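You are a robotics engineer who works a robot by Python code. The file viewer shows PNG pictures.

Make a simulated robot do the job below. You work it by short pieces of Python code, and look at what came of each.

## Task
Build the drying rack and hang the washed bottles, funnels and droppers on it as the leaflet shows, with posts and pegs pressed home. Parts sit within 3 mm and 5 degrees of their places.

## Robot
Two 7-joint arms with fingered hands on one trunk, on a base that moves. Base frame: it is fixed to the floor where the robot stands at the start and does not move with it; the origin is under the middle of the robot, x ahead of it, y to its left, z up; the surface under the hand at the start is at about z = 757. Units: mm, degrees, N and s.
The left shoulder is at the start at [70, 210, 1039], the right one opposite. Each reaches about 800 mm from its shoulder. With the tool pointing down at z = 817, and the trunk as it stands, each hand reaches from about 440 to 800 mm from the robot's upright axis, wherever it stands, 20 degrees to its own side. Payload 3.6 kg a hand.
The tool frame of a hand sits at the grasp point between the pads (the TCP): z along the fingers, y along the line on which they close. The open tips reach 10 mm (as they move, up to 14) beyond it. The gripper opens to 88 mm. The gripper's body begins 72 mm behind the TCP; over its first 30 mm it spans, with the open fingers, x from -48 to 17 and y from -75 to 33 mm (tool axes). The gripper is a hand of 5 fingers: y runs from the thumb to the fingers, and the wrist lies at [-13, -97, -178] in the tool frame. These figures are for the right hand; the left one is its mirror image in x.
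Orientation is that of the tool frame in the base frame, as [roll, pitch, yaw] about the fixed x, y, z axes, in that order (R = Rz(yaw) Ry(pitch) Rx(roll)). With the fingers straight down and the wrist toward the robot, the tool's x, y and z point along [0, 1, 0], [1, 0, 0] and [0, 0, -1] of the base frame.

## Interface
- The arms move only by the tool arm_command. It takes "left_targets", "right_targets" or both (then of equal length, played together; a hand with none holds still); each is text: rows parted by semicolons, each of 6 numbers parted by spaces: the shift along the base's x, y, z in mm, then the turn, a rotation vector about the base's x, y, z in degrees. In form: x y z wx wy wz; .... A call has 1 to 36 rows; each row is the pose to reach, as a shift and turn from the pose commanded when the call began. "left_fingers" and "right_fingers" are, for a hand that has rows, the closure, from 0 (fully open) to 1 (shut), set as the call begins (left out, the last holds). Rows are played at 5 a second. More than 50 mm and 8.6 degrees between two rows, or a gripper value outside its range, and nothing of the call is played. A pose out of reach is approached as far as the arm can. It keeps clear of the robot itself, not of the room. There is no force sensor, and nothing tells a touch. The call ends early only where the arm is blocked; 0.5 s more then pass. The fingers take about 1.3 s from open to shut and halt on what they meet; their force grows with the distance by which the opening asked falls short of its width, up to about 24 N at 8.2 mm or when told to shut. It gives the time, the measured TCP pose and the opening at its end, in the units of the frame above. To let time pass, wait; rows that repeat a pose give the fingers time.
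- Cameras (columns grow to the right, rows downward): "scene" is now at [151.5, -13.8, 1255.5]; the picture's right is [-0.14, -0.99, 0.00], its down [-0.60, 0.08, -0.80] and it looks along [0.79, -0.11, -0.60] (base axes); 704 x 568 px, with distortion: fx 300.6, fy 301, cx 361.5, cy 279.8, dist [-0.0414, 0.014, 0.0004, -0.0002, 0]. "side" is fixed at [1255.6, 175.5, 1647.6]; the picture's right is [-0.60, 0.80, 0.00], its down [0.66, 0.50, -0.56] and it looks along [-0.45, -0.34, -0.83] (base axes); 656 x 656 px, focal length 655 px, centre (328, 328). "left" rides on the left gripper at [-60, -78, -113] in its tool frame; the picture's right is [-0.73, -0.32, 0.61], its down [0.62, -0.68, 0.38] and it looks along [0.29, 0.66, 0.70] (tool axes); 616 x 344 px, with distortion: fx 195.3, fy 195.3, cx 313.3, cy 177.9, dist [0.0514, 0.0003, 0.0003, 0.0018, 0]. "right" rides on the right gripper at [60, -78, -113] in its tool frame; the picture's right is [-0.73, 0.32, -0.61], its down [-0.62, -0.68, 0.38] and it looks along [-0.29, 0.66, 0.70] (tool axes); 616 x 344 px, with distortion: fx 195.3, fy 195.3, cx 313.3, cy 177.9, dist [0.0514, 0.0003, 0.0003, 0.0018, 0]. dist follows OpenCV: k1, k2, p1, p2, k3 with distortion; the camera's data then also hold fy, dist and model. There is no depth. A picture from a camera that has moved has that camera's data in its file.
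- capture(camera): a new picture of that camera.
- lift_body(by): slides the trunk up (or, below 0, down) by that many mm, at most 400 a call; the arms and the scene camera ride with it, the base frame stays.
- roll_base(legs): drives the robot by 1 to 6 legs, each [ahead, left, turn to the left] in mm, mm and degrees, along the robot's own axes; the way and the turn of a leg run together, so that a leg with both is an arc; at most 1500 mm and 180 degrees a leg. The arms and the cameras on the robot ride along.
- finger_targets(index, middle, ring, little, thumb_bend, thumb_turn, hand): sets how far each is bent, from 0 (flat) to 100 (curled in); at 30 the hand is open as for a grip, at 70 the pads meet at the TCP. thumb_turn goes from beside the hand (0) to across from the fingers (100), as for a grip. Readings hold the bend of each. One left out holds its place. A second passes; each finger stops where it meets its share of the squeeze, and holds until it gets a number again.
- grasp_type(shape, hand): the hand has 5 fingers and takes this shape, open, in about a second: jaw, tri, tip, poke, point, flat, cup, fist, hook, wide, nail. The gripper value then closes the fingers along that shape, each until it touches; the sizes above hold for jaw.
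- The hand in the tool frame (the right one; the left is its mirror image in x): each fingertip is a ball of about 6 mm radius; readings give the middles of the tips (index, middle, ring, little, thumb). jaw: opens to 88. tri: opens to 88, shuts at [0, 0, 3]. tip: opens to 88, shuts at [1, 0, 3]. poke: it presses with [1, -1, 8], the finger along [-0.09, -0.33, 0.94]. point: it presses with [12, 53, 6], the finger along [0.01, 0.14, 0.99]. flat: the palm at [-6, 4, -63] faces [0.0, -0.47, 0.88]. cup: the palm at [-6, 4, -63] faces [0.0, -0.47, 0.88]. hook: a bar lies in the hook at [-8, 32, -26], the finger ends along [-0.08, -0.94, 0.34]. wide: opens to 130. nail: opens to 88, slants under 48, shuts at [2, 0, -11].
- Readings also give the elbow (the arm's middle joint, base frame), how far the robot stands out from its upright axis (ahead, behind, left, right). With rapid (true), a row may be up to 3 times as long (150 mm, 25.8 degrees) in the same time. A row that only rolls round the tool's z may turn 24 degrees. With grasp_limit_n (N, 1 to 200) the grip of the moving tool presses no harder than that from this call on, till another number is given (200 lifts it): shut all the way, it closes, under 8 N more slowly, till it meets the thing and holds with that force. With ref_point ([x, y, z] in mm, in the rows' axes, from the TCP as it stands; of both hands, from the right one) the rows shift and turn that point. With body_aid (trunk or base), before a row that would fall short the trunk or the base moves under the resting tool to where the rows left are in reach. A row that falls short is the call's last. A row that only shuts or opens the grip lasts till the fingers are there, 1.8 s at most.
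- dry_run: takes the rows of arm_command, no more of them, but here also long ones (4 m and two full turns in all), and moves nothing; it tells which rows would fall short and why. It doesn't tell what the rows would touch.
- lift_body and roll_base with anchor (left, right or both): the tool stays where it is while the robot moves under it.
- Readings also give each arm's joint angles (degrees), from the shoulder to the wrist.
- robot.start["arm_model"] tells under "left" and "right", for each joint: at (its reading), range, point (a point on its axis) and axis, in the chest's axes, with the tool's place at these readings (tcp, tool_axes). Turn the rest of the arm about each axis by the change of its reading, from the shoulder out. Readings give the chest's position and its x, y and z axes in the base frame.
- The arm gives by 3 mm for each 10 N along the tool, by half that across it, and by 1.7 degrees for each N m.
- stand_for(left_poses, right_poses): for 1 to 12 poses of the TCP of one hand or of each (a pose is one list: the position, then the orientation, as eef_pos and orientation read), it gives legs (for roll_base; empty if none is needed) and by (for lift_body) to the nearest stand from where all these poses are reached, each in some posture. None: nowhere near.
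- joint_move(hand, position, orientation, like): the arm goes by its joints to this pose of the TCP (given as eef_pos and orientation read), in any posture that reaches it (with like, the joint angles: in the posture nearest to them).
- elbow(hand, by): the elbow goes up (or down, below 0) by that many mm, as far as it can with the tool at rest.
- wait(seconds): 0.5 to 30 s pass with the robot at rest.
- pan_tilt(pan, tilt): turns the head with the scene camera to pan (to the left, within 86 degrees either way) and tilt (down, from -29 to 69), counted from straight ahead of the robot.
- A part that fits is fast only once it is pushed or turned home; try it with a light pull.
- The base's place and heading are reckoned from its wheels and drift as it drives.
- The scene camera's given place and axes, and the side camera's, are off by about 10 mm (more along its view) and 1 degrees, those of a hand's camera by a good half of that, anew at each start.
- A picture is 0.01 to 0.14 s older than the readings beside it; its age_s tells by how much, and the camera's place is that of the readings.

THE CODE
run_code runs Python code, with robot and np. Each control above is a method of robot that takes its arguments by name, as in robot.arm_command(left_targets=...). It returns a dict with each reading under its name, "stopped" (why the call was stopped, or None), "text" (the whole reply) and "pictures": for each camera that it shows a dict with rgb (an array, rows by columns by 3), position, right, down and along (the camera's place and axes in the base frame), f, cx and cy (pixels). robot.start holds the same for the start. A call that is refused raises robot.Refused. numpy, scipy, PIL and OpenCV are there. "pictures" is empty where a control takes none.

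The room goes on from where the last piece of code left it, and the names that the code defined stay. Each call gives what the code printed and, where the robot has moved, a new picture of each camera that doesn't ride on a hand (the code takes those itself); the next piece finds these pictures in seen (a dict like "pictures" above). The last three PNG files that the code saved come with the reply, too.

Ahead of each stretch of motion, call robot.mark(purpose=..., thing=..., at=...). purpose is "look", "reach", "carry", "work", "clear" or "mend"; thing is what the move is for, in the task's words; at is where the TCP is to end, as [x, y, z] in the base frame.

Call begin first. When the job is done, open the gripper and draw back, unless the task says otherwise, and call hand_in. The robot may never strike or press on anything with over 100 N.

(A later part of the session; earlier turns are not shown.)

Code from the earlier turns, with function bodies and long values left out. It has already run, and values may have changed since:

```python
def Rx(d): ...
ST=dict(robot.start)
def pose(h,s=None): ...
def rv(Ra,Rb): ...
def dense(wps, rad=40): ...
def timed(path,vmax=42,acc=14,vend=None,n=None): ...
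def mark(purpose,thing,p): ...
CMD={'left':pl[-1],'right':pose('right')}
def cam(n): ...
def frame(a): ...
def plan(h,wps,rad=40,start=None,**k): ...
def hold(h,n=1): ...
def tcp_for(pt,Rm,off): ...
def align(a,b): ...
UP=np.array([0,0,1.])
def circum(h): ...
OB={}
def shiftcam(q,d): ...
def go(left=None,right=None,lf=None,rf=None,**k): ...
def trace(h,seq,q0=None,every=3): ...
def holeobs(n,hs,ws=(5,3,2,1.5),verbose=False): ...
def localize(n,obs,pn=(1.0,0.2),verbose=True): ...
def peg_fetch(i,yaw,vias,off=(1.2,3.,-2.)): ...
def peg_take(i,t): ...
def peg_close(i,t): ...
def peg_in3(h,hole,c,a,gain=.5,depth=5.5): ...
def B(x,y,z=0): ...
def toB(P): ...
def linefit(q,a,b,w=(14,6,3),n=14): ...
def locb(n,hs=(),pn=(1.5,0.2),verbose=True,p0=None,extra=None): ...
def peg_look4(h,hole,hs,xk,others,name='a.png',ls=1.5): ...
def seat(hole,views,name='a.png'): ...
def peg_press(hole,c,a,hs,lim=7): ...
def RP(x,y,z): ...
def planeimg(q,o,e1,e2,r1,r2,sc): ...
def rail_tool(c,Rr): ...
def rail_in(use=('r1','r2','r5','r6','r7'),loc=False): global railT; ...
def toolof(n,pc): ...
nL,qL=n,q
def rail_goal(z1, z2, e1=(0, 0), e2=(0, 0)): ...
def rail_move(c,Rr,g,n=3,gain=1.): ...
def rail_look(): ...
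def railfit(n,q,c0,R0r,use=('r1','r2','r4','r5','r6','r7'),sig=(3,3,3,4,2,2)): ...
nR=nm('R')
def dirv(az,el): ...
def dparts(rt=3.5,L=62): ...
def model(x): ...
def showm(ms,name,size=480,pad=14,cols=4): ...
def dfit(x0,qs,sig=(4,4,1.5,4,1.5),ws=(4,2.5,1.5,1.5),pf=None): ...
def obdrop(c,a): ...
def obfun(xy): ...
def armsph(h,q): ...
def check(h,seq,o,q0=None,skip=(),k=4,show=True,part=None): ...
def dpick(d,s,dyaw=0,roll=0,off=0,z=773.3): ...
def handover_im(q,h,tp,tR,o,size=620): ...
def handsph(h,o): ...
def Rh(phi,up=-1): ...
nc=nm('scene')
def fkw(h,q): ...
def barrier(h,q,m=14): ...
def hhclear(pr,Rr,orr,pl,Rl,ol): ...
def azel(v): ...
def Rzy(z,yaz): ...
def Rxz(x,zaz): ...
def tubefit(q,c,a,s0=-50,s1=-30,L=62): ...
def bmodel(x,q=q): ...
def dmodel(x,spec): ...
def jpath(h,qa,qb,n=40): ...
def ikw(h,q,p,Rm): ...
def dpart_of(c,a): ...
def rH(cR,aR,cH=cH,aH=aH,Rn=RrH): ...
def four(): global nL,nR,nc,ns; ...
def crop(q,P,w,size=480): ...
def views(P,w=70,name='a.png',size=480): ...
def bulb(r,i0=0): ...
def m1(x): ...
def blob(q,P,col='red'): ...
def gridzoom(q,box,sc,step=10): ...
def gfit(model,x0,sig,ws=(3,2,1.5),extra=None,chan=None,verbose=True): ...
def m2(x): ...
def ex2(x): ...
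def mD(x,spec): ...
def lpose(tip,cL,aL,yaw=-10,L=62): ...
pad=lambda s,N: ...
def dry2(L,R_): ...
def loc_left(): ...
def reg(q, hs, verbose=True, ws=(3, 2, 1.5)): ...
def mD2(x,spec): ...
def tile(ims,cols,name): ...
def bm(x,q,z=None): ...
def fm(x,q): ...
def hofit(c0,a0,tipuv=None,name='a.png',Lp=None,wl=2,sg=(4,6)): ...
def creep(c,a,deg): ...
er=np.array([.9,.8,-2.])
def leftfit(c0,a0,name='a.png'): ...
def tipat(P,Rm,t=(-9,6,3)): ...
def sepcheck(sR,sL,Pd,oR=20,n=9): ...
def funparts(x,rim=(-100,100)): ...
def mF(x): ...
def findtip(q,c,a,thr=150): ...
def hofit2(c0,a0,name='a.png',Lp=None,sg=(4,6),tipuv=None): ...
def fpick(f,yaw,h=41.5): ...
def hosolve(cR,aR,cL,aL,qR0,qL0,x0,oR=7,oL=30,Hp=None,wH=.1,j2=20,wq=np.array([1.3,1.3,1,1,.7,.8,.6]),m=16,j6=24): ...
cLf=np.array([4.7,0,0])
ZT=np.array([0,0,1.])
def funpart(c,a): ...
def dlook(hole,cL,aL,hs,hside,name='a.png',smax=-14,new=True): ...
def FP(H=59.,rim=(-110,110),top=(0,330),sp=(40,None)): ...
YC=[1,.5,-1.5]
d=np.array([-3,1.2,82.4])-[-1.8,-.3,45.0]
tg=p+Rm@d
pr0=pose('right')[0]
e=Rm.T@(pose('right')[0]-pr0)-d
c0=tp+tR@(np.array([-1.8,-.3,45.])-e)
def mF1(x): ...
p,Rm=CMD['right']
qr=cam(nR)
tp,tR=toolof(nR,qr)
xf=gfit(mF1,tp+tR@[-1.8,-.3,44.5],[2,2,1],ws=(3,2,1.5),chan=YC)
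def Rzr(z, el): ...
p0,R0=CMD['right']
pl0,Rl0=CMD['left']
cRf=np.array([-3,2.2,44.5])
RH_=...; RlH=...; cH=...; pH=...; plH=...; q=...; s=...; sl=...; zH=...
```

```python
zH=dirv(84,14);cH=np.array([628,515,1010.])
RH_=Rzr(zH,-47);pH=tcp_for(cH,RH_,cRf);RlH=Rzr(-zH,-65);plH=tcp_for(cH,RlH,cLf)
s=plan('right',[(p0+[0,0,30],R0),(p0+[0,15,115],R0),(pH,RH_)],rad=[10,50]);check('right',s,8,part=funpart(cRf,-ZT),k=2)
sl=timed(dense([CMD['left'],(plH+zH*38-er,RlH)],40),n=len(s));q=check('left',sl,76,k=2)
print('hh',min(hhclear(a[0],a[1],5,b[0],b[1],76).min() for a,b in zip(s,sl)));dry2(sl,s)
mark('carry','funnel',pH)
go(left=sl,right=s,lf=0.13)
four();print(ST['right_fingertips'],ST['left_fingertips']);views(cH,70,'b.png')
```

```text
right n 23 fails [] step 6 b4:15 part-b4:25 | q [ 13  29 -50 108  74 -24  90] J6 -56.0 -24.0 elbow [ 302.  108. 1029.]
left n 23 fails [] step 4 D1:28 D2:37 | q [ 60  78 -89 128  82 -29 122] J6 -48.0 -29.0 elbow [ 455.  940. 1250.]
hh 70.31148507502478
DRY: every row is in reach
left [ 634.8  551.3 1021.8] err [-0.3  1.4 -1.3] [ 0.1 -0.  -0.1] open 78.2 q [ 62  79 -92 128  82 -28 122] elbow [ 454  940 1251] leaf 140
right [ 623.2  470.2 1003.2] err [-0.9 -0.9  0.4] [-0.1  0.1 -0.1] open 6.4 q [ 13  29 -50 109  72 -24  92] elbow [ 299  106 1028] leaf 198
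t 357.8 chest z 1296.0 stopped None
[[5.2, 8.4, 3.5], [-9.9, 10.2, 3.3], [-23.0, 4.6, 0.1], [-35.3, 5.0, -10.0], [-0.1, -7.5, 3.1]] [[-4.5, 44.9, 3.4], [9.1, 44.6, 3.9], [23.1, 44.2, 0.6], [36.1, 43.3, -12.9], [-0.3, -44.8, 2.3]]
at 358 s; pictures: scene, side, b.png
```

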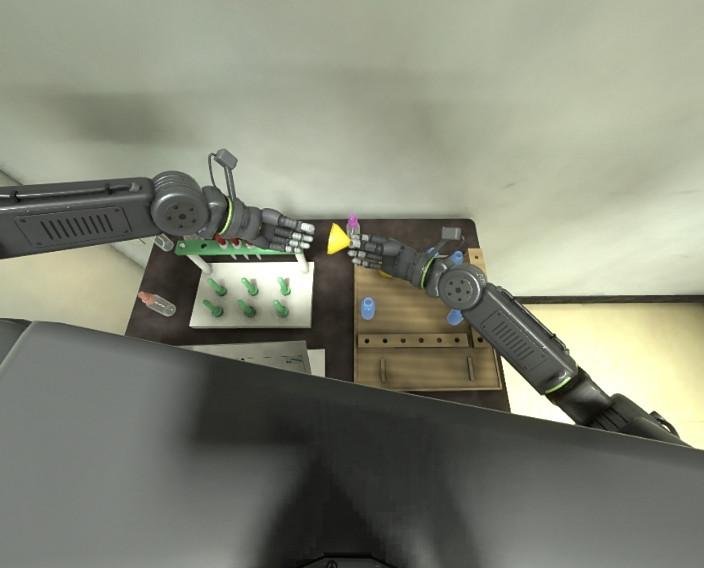

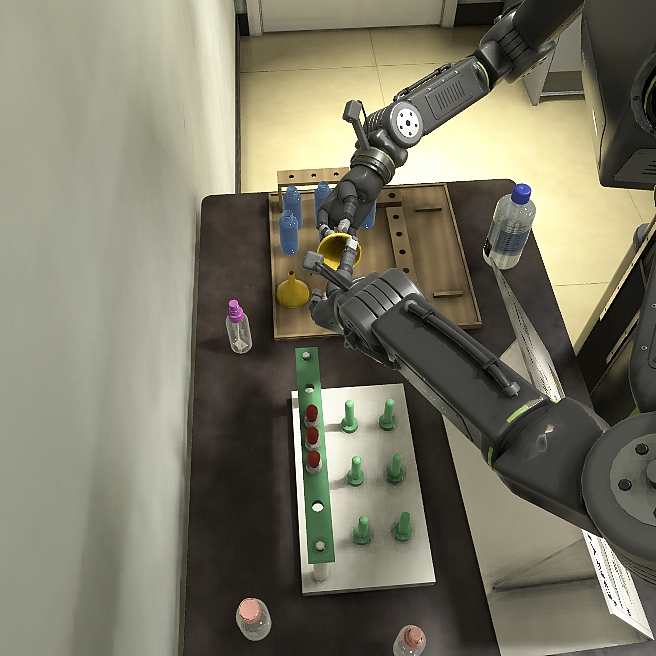

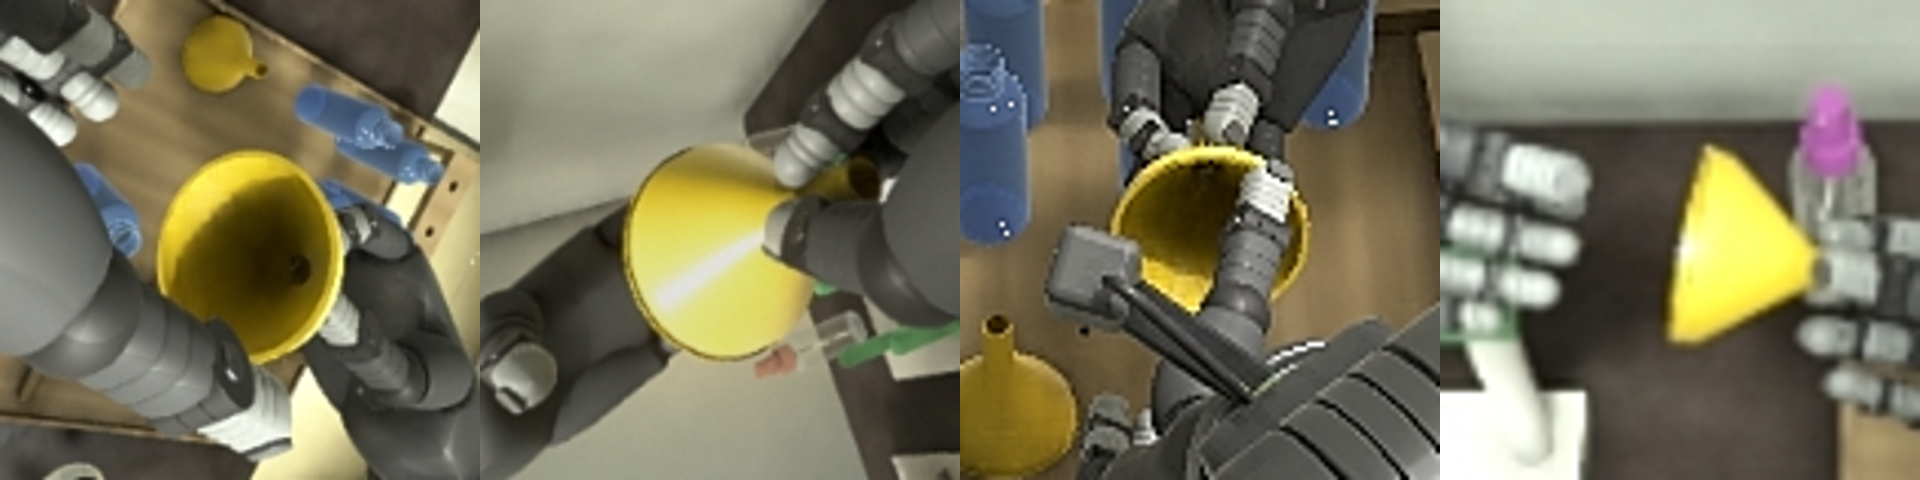

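```python
def axm(x,a0):
    e1,e2,_=frame(a0);a=a0+e1*np.tan(np.radians(x[3]))+e2*np.tan(np.radians(x[4]));return a/np.linalg.norm(a)
def mG(x,a0,spec): 
    a=axm(x,a0);return [(shiftcam(q,x[5+2*i:7+2*i]),x[:3],a,p) for i,(q,p) in enumerate(spec)]
CONE=[('s',7,25.3,32,9,7)]
def funho(c0,a0,name='a.png',Lr=(0,350),ws=(5,3,2,1.5)):
    spec=[(cam(nL),[('c',0.5,28.7,Lr[0],Lr[1],36)]),(cam(nR),[('c',0.8,28.7,-110,110,16)]),(cam(nc),CONE+[('c',0,28.7,-80,80,9)])]
    x=gfit(lambda x:mG(x,a0,spec),np.r_[c0,0,0,0,0,0,0,0,0],[3,3,3,5,5,.01,.01,1.2,1.2,2,2],ws=ws,chan=YC)
    showm(mG(x,a0,spec),name,600);c,a=x[:3],axm(x,a0)
    for n in(nR,nL): tp,tR=toolof(n,cam(n));print(n,'in tool',tR.T@(c-tp),np.degrees(tR.T@a)[:2])
    return c,a
tp,tR=toolof(nR,cam(nR));cF,aF=funho(tp+tR@cRf,-tR[:,2])
```

```text
fit [ 625.65  515.64 1011.13   -0.2     0.29   -0.     -0.     -1.      1.63   -0.52    1.6 ] +- [0.13 0.42 0.39 0.47 0.39] med 0.38 inl 0.64 ex []
R361 in tool [-5.4 -0.3 43.8] [0.3 0.1]
L360 in tool [ 4.  -1.4 36.7] [-0.4 -0.3]
at 358 s; pictures: a.png
```

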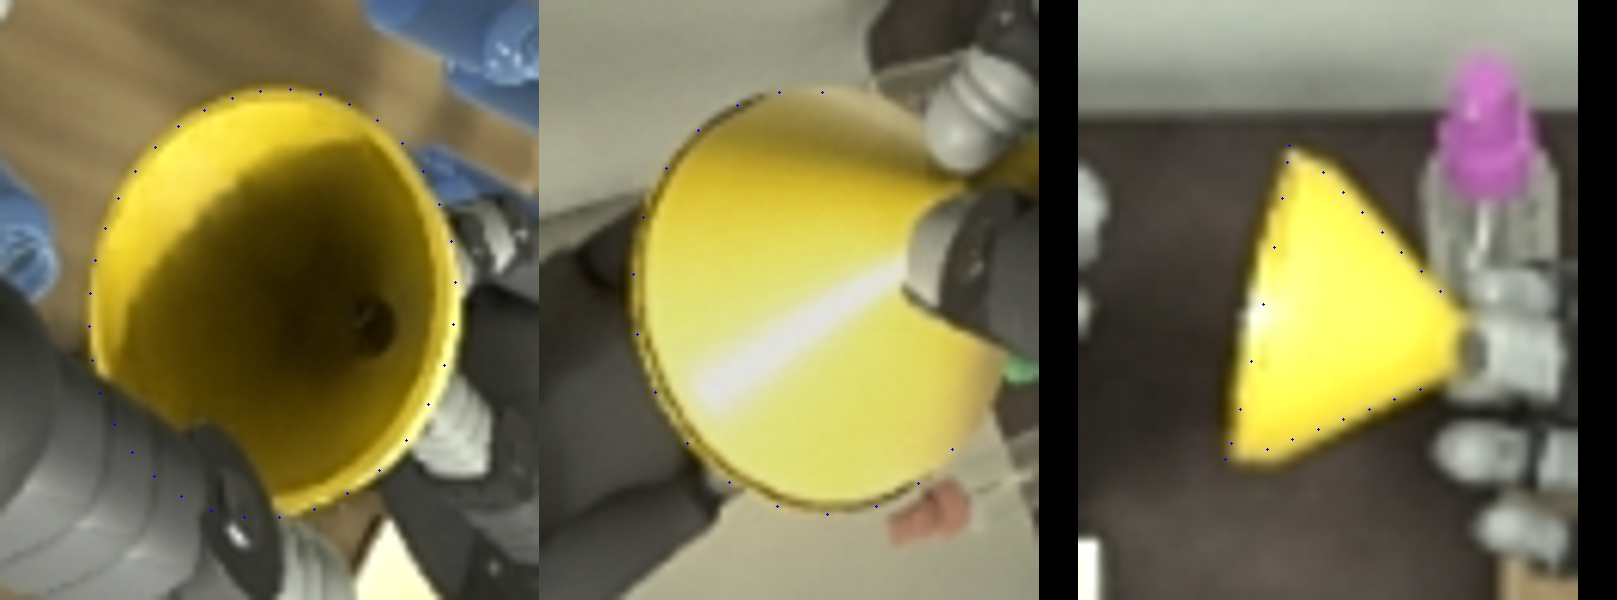

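```python
p,Rm=CMD['left'];tp,tR=toolof(nL,cam(nL));d=tR.T@(cF-tp)-[4.7,-.2,-.3]
s=plan('left',[(p+Rm@d,Rm)],vmax=18,acc=8)
mark('reach','funnel',s[-1][0])
go(left=s)
four();cF,aF=funho(cF,aF,ws=(3,2,1.5));views(cF,70,'b.png')
```

```text
left [ 630.8  516.5 1013.5] err [-0.6  2.7 -2. ] [ 0.1 -0.  -0.1] open 78.2 q [ 60  72 -91 128  68 -30 136] elbow [ 478  924 1234] leaf 131
t 359.2 chest z 1296.0 stopped None
fit [ 626.36  515.98 1010.98   -2.75   -1.68   -0.     -0.     -1.81    1.26   -2.01    0.84] +- [0.11 0.51 0.62 0.41 0.41] med 0.34 inl 0.71 ex []
R365 in tool [-5.1  0.3 44.3] [ 1.  -3.1]
L364 in tool [ 5.  -0.2 -0.2] [-0.1 -3.6]
at 359 s; pictures: scene, side, a.png, b.png
```

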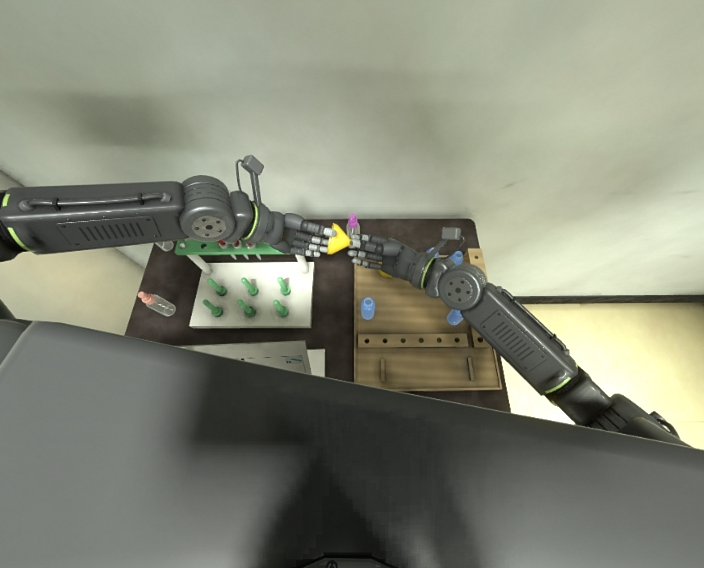

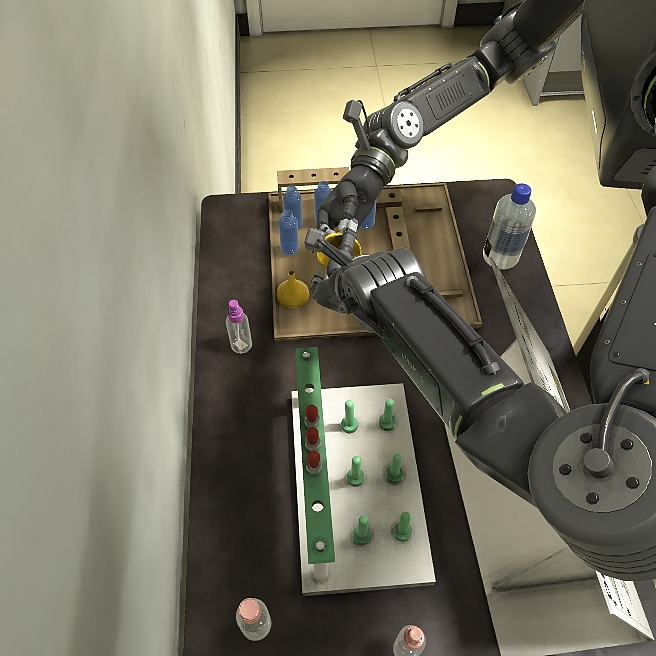

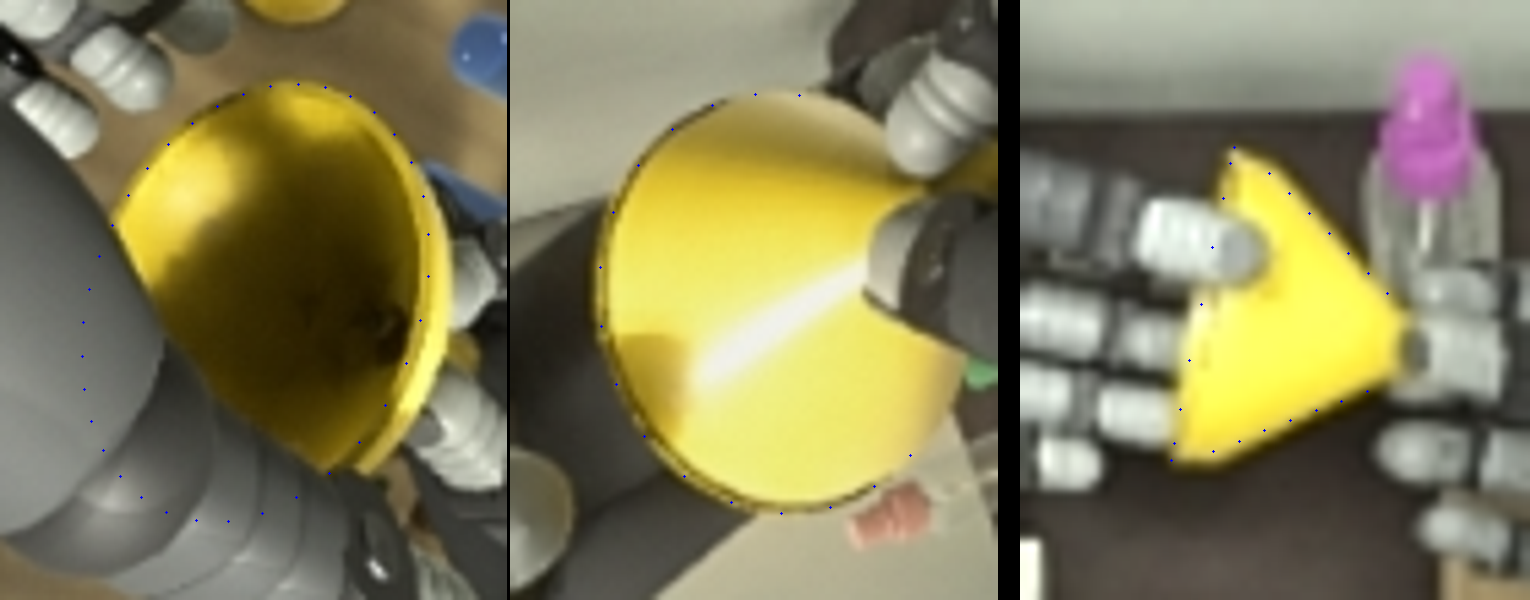

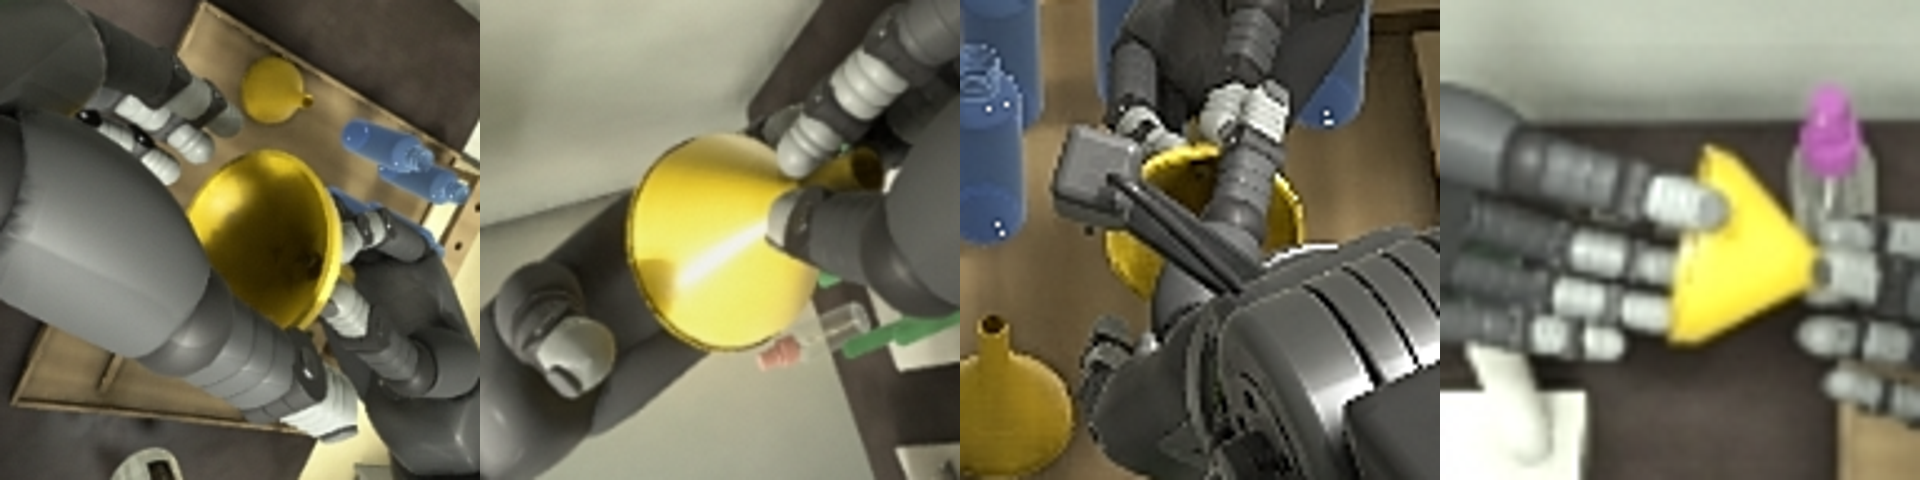

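```python
go(left=hold('left',1),lf=1.0,grasp_limit_n=6)
print(ST['left_fingertips'],circum('left'))
four();views(cF,60,'b.png')
```

```text
left [ 630.8  516.9 1013.4] err [-0.6  3.  -2.1] [ 0.1 -0.  -0.1] open 42.6 q [ 60  72 -91 128  69 -30 136] elbow [ 478  924 1234] leaf 131
t 361.2 chest z 1296.0 stopped None
[[-5.2, 25.4, 2.9], [8.8, 27.2, 2.7], [22.7, 21.1, 1.0], [36.4, 21.5, -10.6], [-0.1, -29.8, 2.8]] (array([ 5.4, -1.5]), np.float64(28.863752974842534))
at 361 s; pictures: scene, side, b.png
```

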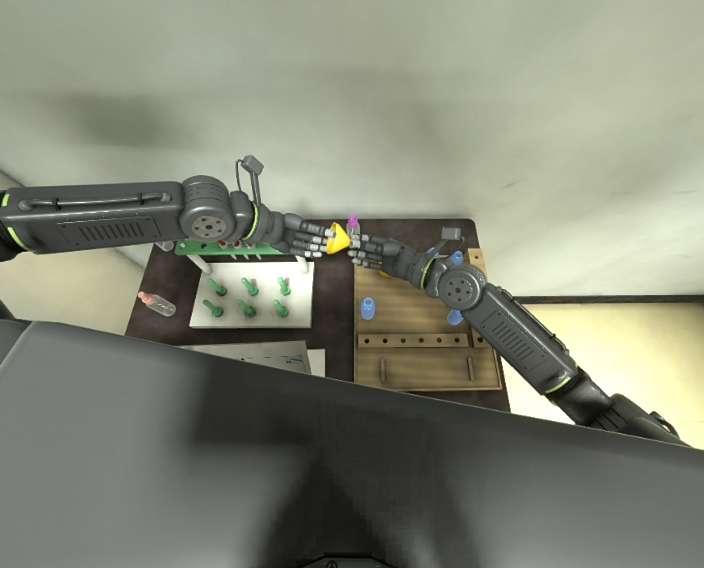

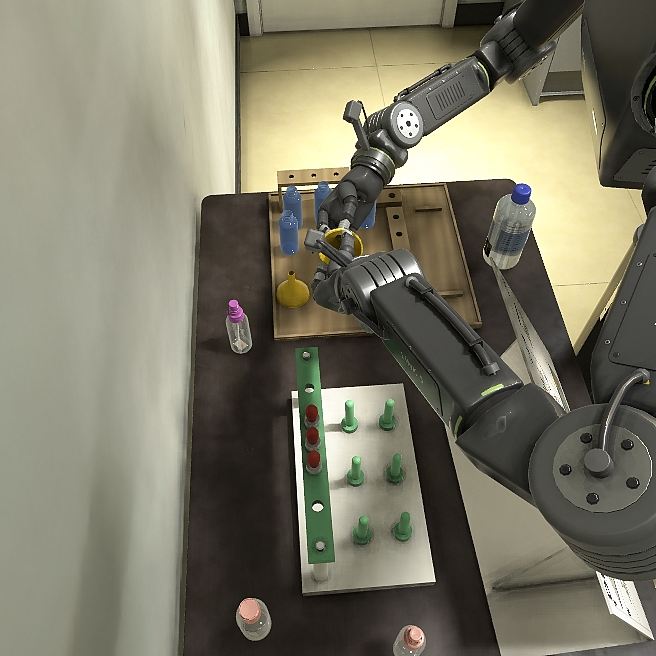

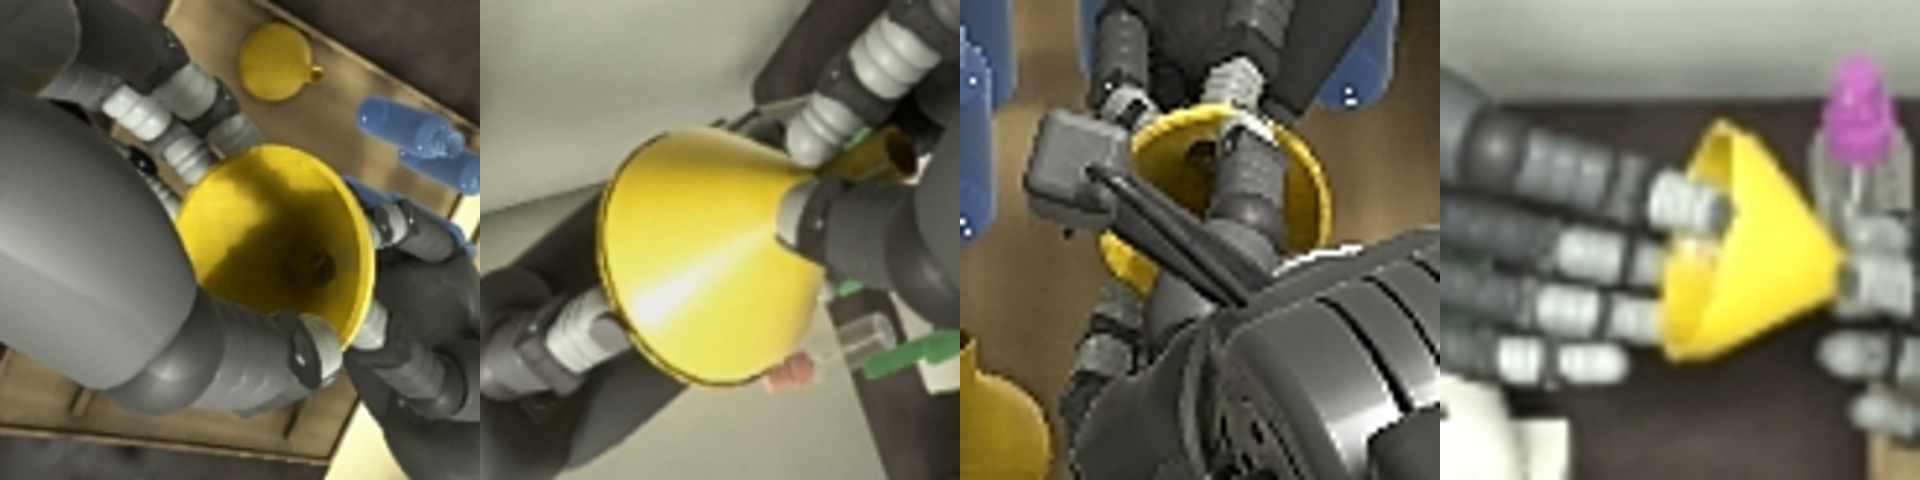

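```python
tp,tR=toolof(nL,cam(nL));a1=tR@Rx(-11)@ZT;c1=tp+tR@[5,-7,0]
def funho(c0,a0,name='a.png',Lr=(30,230),ws=(5,3,2,1.5)):
    spec=[(cam(nL),[('c',0.5,28.7,Lr[0],Lr[1],24)]),(cam(nR),[('c',0.8,28.7,-110,110,16),('s',48,5.3,56,4.9,3)]),(cam(nc),CONE+[('c',0,28.7,-80,80,9)])]
    x=gfit(lambda x:mG(x,a0,spec),np.r_[c0,0,0,0,0,-1.4,1.4,-1,1],[3,3,3,5,5,.01,.01,1.2,1.2,2,2],ws=ws,chan=YC)
    showm(mG(x,a0,spec),name,600);c,a=x[:3],axm(x,a0)
    for n in(nR,nL): tp,tR=toolof(n,cam(n));print(n,'in tool',tR.T@(c-tp),np.degrees(tR.T@a)[:2])
    return c,a
c1,a1=funho(c1,a1,Lr=(0,350))
def tipsin(h,n,c,a):
    tp,tR=toolof(n,cam(n));T=tp+np.array(ST[h+'_fingertips'])@tR.T-c;hh=T@a;print(h,'h',hh.round(1),'r',np.linalg.norm(T-hh[:,None]*a,axis=1).round(1))
tipsin('left',nL,c1,a1);tipsin('right',nR,c1,a1);print(ST['right_fingertips'])
```

```text
fit [ 623.88  515.68 1019.96   -3.13   -0.53   -0.     -0.     -5.64    3.24   -4.72   -1.25] +- [0.12 0.33 0.35 0.44 0.19] med 0.23 inl 0.81 ex []
R369 in tool [-0.7 -8.1 45.8] [-1.7  8. ]
L368 in tool [ 3.4 -9.4 -1.5] [-0.9  7.9]
left h [ 9.3  9.2  6.4 -5.2  1.5] r [34.9 36.1 35.6 45.8 21.1]
right h [44.  44.9 47.7 58.1 44.3] r [12.7 14.5 21.8 33.3  5.2]
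[[5.2, 8.4, 3.5], [-9.9, 10.2, 3.3], [-23.0, 4.6, 0.1], [-35.3, 5.0, -10.0], [-1.4, -7.0, 1.3]]
at 361 s; pictures: a.png
```

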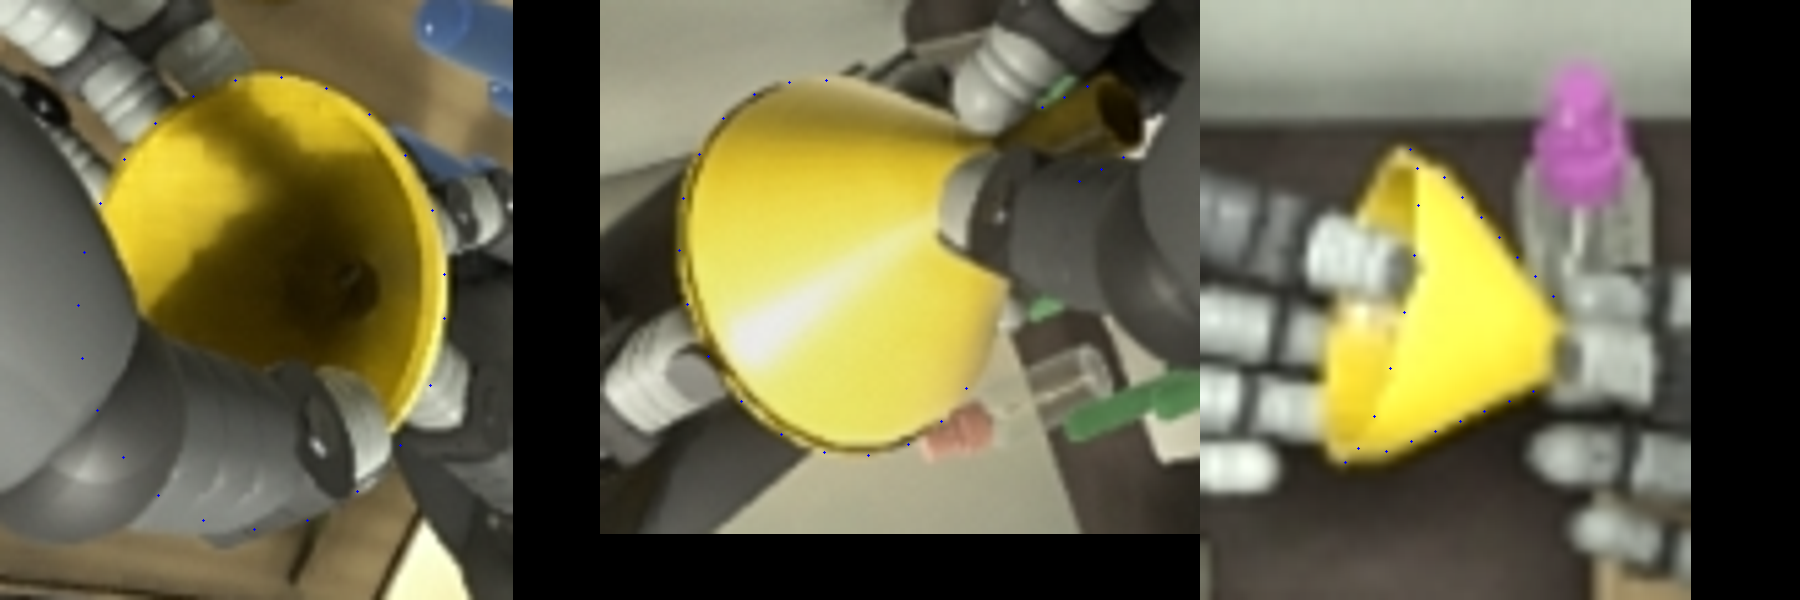

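```python
tp,tR=toolof(nL,cam(nL))
def funho(c0,a0,name='a.png',Lr=(0,350),ws=(5,3,2,1.5),ss=.5):
    spec=[(cam(nL),[('c',0.5,28.7,Lr[0],Lr[1],30)]),(cam(nR),[('c',0.8,28.7,-110,110,16),('s',48,5.3,56,4.9,3),('c',58.6,4.8,0,330,10)]),(cam(nc),CONE+[('c',0,28.7,-80,80,9)])]
    x=gfit(lambda x:mG(x,a0,spec),np.r_[c0,0,0,0,0,-1.4,1.4,-1,1],[3,3,3,5,5,.01,.01,ss,ss,1.5,1.5],ws=ws,chan=YC)
    showm(mG(x,a0,spec),name,600);c,a=x[:3],axm(x,a0)
    for n in(nR,nL): tp,tR=toolof(n,cam(n));print(n,'in tool',tR.T@(c-tp),np.degrees(np.arcsin(tR.T@a))[:2])
    return c,a
for th in(12,16):
    a1=tR@Rx(-th)@ZT;g=tp+tR@[4.5,-.8,41];c1,a1=funho(g-41*a1,a1);tipsin('left',nL,c1,a1);tipsin('right',nR,c1,a1)
```

```text
fit [ 623.73  513.62 1017.63   -2.54   -0.51   -0.     -0.     -2.61    1.96   -2.33    0.14] +- [0.09 0.23 0.26 0.27 0.17] med 0.25 inl 0.76 ex []
R369 in tool [-1.8 -6.8 43.3] [-2.4  9.4]
L368 in tool [ 4.1 -7.8  1. ] [-0.7  9.5]
left h [ 7.4  7.4  4.5 -7.  -1.8] r [33.7 34.6 34.1 44.6 22.4]
right h [41.4 42.5 45.3 55.8 41.3] r [12.2 12.  19.7 31.3  7.4]
fit [ 623.73  513.64 1017.66   -6.12   -2.25   -0.     -0.     -2.64    1.98   -2.35    0.13] +- [0.09 0.23 0.26 0.27 0.17] med 0.26 inl 0.76 ex []
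R369 in tool [-1.8 -6.8 43.3] [-2.4  9.5]
L368 in tool [ 4.1 -7.8  1. ] [-0.7  9.5]
left h [ 7.5  7.4  4.6 -7.  -1.8] r [33.8 34.6 34.1 44.6 22.4]
right h [41.4 42.6 45.3 55.9 41.3] r [12.2 12.  19.7 31.3  7.4]
at 361 s; pictures: a.png
```

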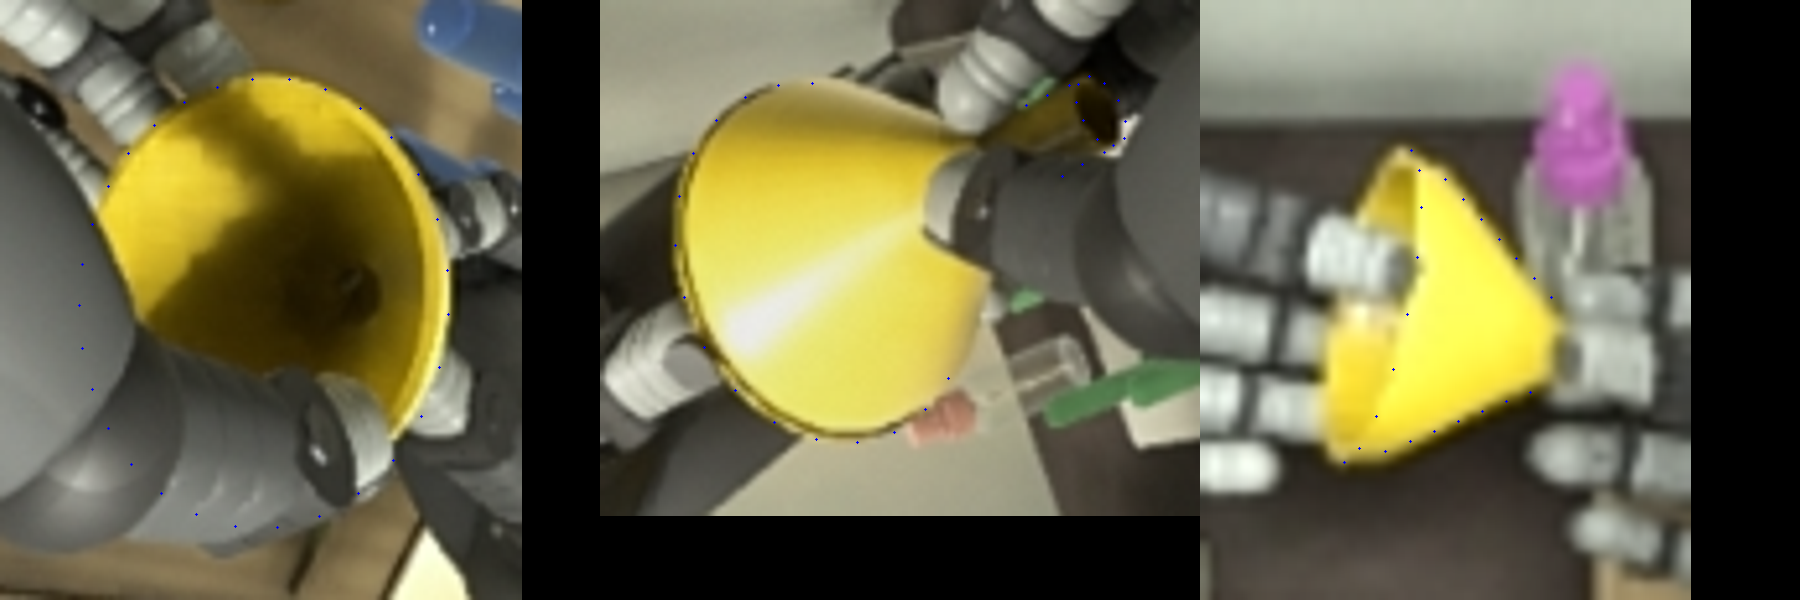

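```python
p,Rm=CMD['left']
mark('mend','funnel',p)
go(left=[(p+Rm@[0,1,-2],Rm),(p+Rm@[0,2,-7],Rm),(p+Rm@[0,2,-12],Rm)],lf=0.44)
print(ST['left_fingertips'])
four();c1,a1=funho(c1,a1);tipsin('left',nL,c1,a1);print(ST['right_fingertips'])
```

```text
left [ 633.6  526.7 1015.3] err [ 0.1  0.9 -1.4] [ 0.1 -0.  -0.1] open 49.1 q [ 60  74 -91 128  73 -29 132] elbow [ 470  927 1241] leaf 134
t 362.4 chest z 1296.0 stopped None
[[-5.0, 30.0, 3.1], [9.0, 30.5, 2.8], [23.2, 30.2, 0.6], [36.0, 31.3, -10.8], [0.2, -31.9, 3.2]]
fit [ 625.69  515.24 1011.36   -5.23   -2.27   -0.      0.     -2.52    0.03   -0.37    1.31] +- [0.1  0.25 0.29 0.25 0.16] med 0.38 inl 0.66 ex []
R373 in tool [-2.7 -0.5 45.2] [-0.5  4.2]
L372 in tool [ 5.4 -4.5 12.7] [-0.8  3.8]
left h [ -7.2  -7.6 -10.  -21.5 -11.2] r [36.6 35.8 39.6 48.1 27.2]
[[5.2, 8.4, 3.5], [-9.9, 10.2, 3.3], [-23.0, 4.6, 0.1], [-35.3, 5.0, -10.0], [-1.4, -7.0, 1.3]]
at 362 s; pictures: scene, side, a.png
```

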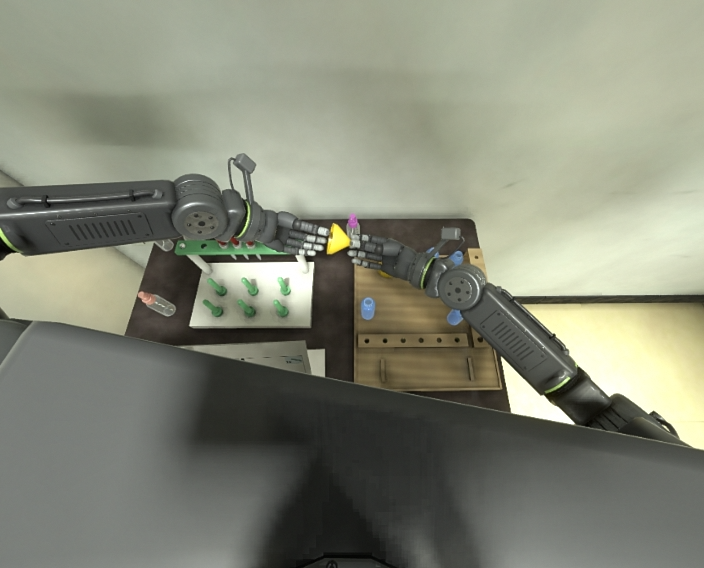

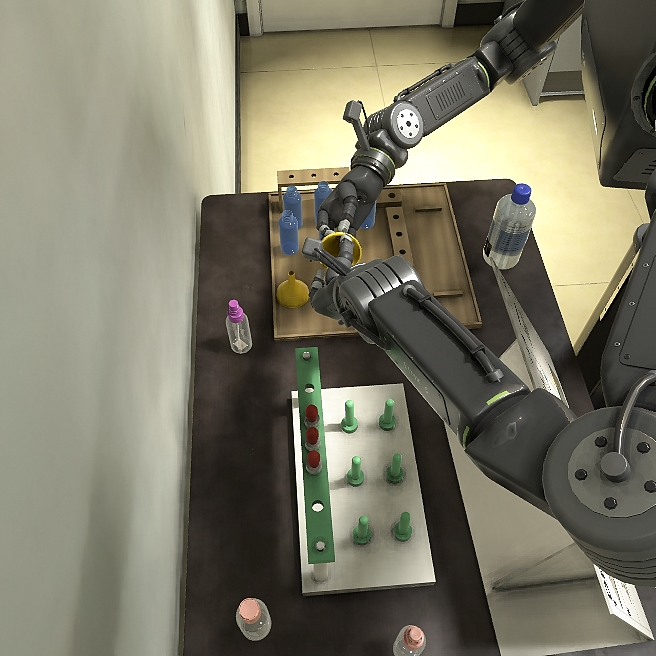

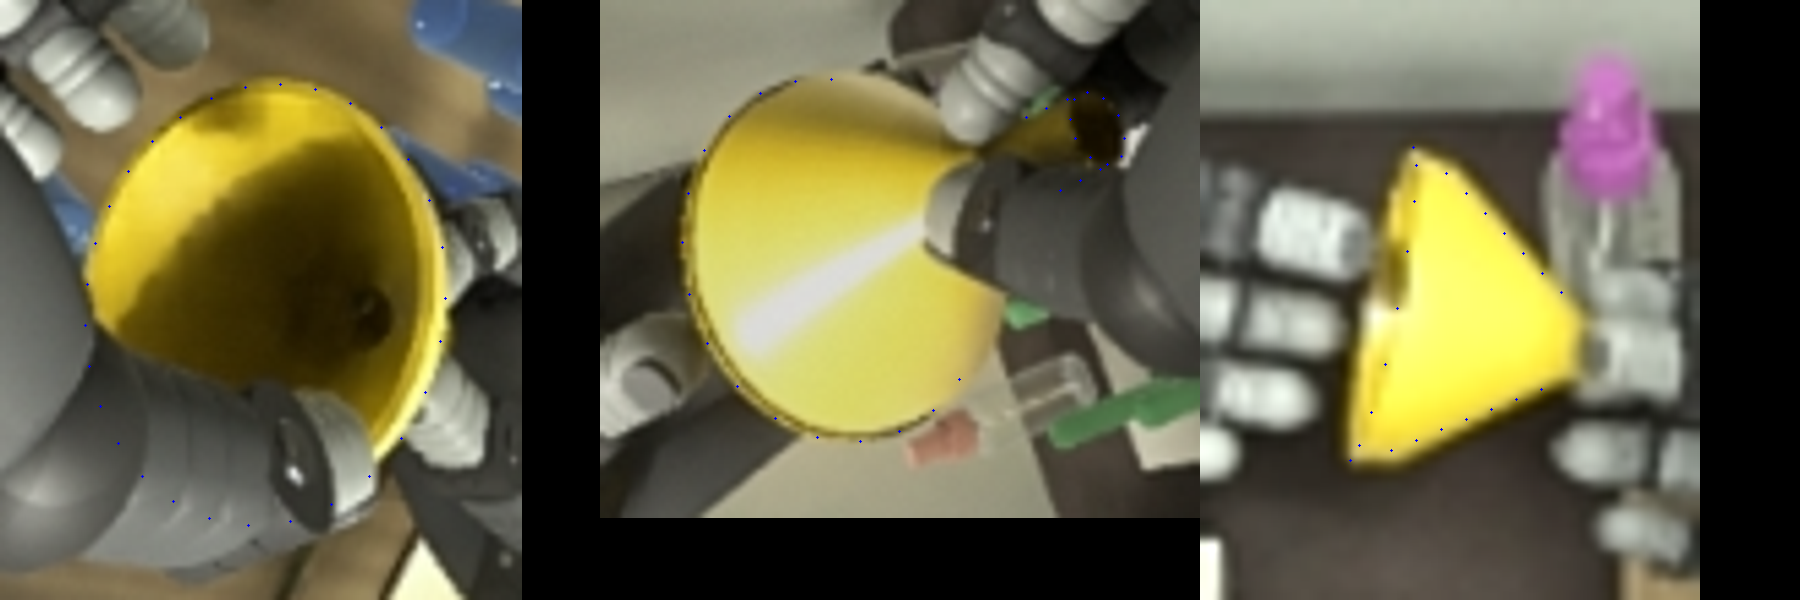

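```python
def lgrip(c,a,cT,aT=ZT):
    # new command so that the thing (c,a in the camera's frame) comes to cT,aT in the left tool
    tp,tR=toolof(nL,cam(nL));dR=align(tR@aT,a);R2=dR@tR;p2=c-R2@cT;p,Rm=CMD['left'];return p+(p2-tp),dR@Rm
cLf=np.array([4.7,-.5,-7.])
tg=lgrip(c1,a1,cLf)
s=[(tg[0]-a1*d,tg[1]) for d in(20,20,19,14,8,3,0)]
go(left=s,lf=0.16)
four();c1,a1=funho(c1,a1,Lr=(0,350),ws=(3,2,1.5));tipsin('left',nL,c1,a1);views(c1,60,'b.png')
```

```text
left [ 630.9  507.9 1011.6] err [ 1.5  1.5 -3.2] [0.2 0.  0.1] open 75.1 q [ 58  70 -89 131  57 -35 148] elbow [ 483  920 1230] leaf 127
t 364.3 chest z 1296.0 stopped None
fit [ 627.28  515.47 1009.13   -3.46   -2.41    0.      0.     -1.73   -0.3     0.07    1.8 ] +- [0.13 0.24 0.36 0.23 0.16] med 0.42 inl 0.67 ex []
R377 in tool [-3.2  2.2 45.1] [0.1 0.1]
L376 in tool [ 5.8  2.9 -6.4] [ 0.8 -4.2]
left h [  6.4   6.5   3.4 -10.1  12.9] r [41.8 40.2 43.3 49.7 46. ]
at 364 s; pictures: scene, side, a.png, b.png
```

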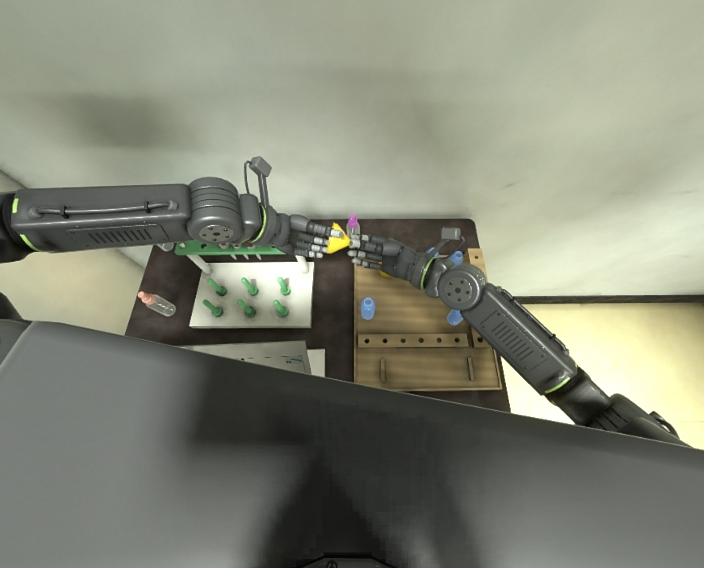

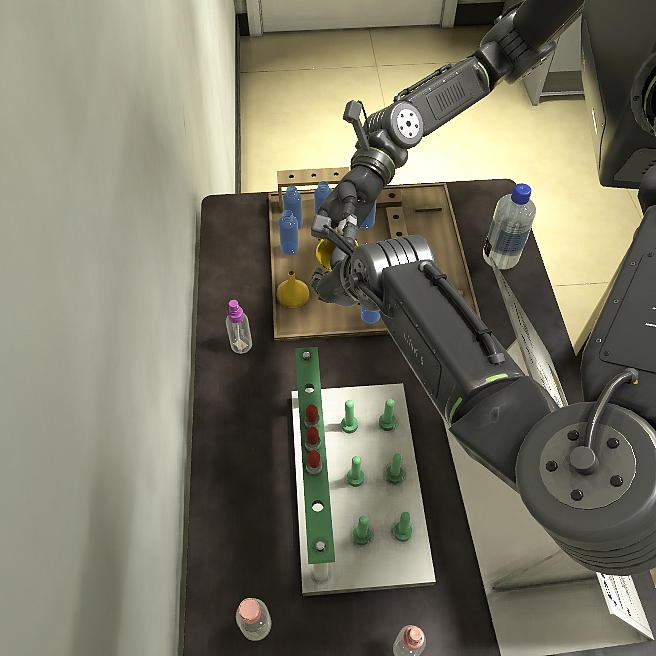

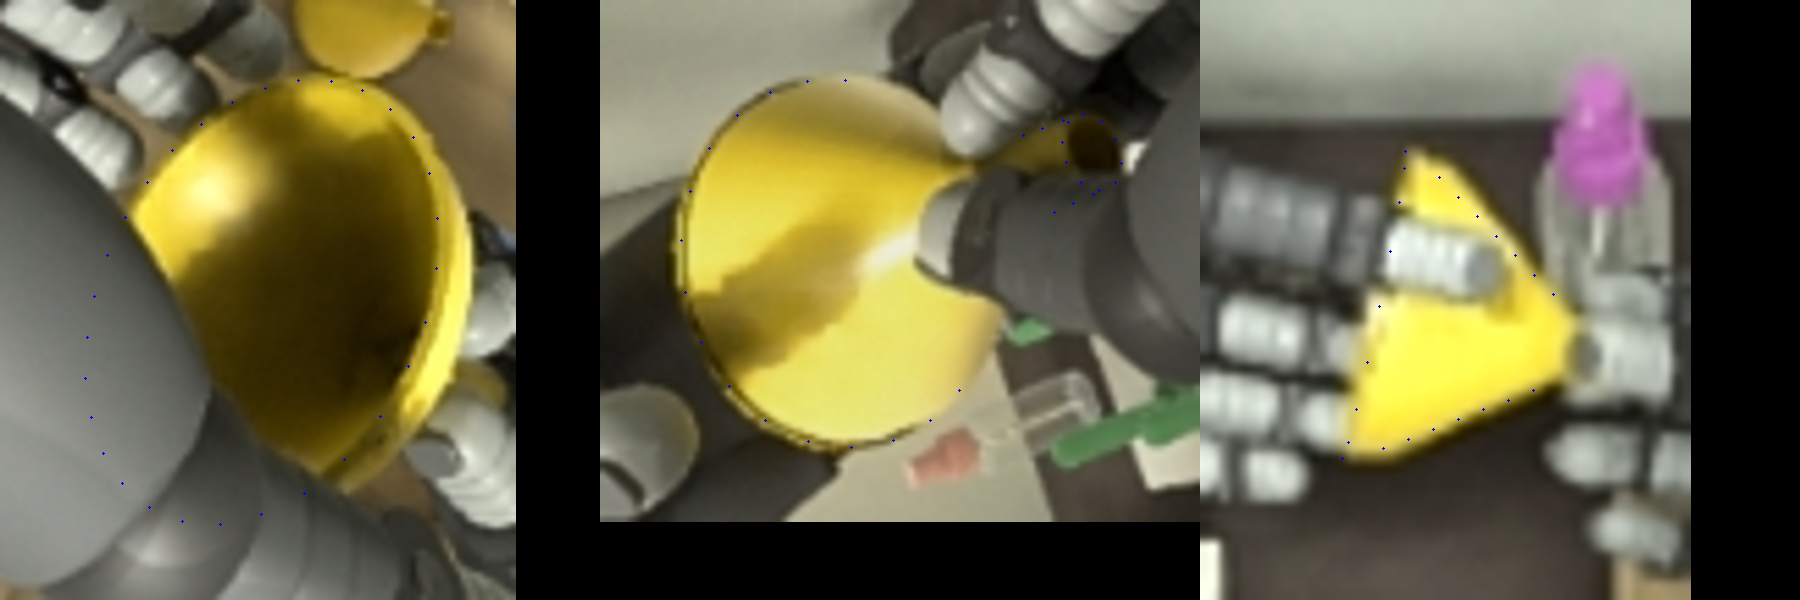

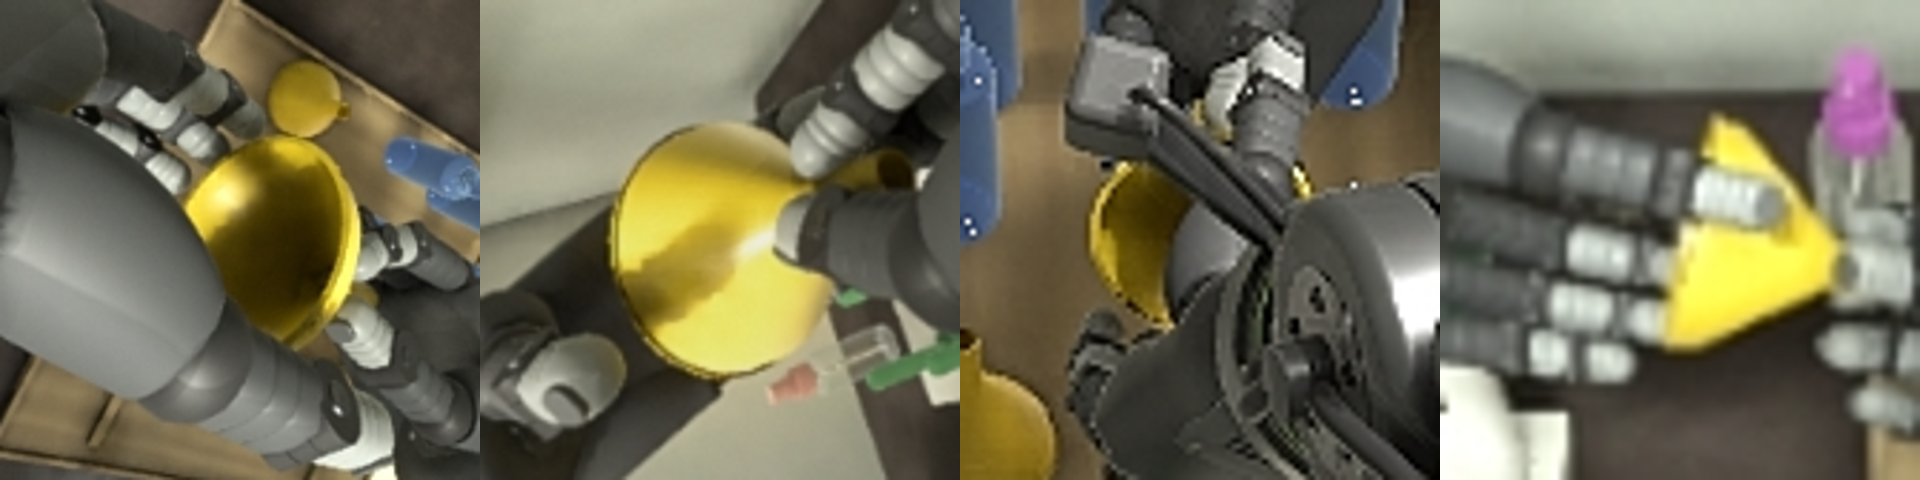

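```python
p,Rm=CMD['left']
go(left=[(p+Rm@[.5,1,1],Rm)]*7,lf=1.0,grasp_limit_n=6)
print(ST['left_fingertips'],circum('left'))
four();c1,a1=funho(c1,a1,Lr=(0,350),ws=(3,2,1.5));tipsin('left',nL,c1,a1);views(c1,60,'b.png')
```

```text
left [ 631.9  506.1 1010.6] err [ 2.5  0.4 -2.8] [0.2 0.  0.1] open 44.4 q [ 58  70 -89 131  57 -35 149] elbow [ 484  915 1229] leaf 126
t 366.3 chest z 1296.0 stopped None
[[-5.7, 26.2, 3.8], [9.7, 27.3, 3.4], [22.9, 23.1, -0.3], [36.1, 23.5, -10.1], [0.4, -31.7, 1.5]] (array([ 4.1, -2. ]), np.float64(29.881159849374768))
fit [ 626.19  516.4  1009.93    1.76    0.32    0.      0.     -1.38    0.66   -0.57    3.27] +- [0.11 0.24 0.35 0.24 0.16] med 0.36 inl 0.62 ex []
R381 in tool [-3.7  1.2 45.7] [-0.9  1.5]
L380 in tool [ 3.7 -0.7 -8.9] [ 1.2 -2.4]
left h [11.4 11.2  8.  -1.5 11.7] r [29.1 29.1 30.8 40.4 30.7]
at 366 s; pictures: scene, side, a.png, b.png
```

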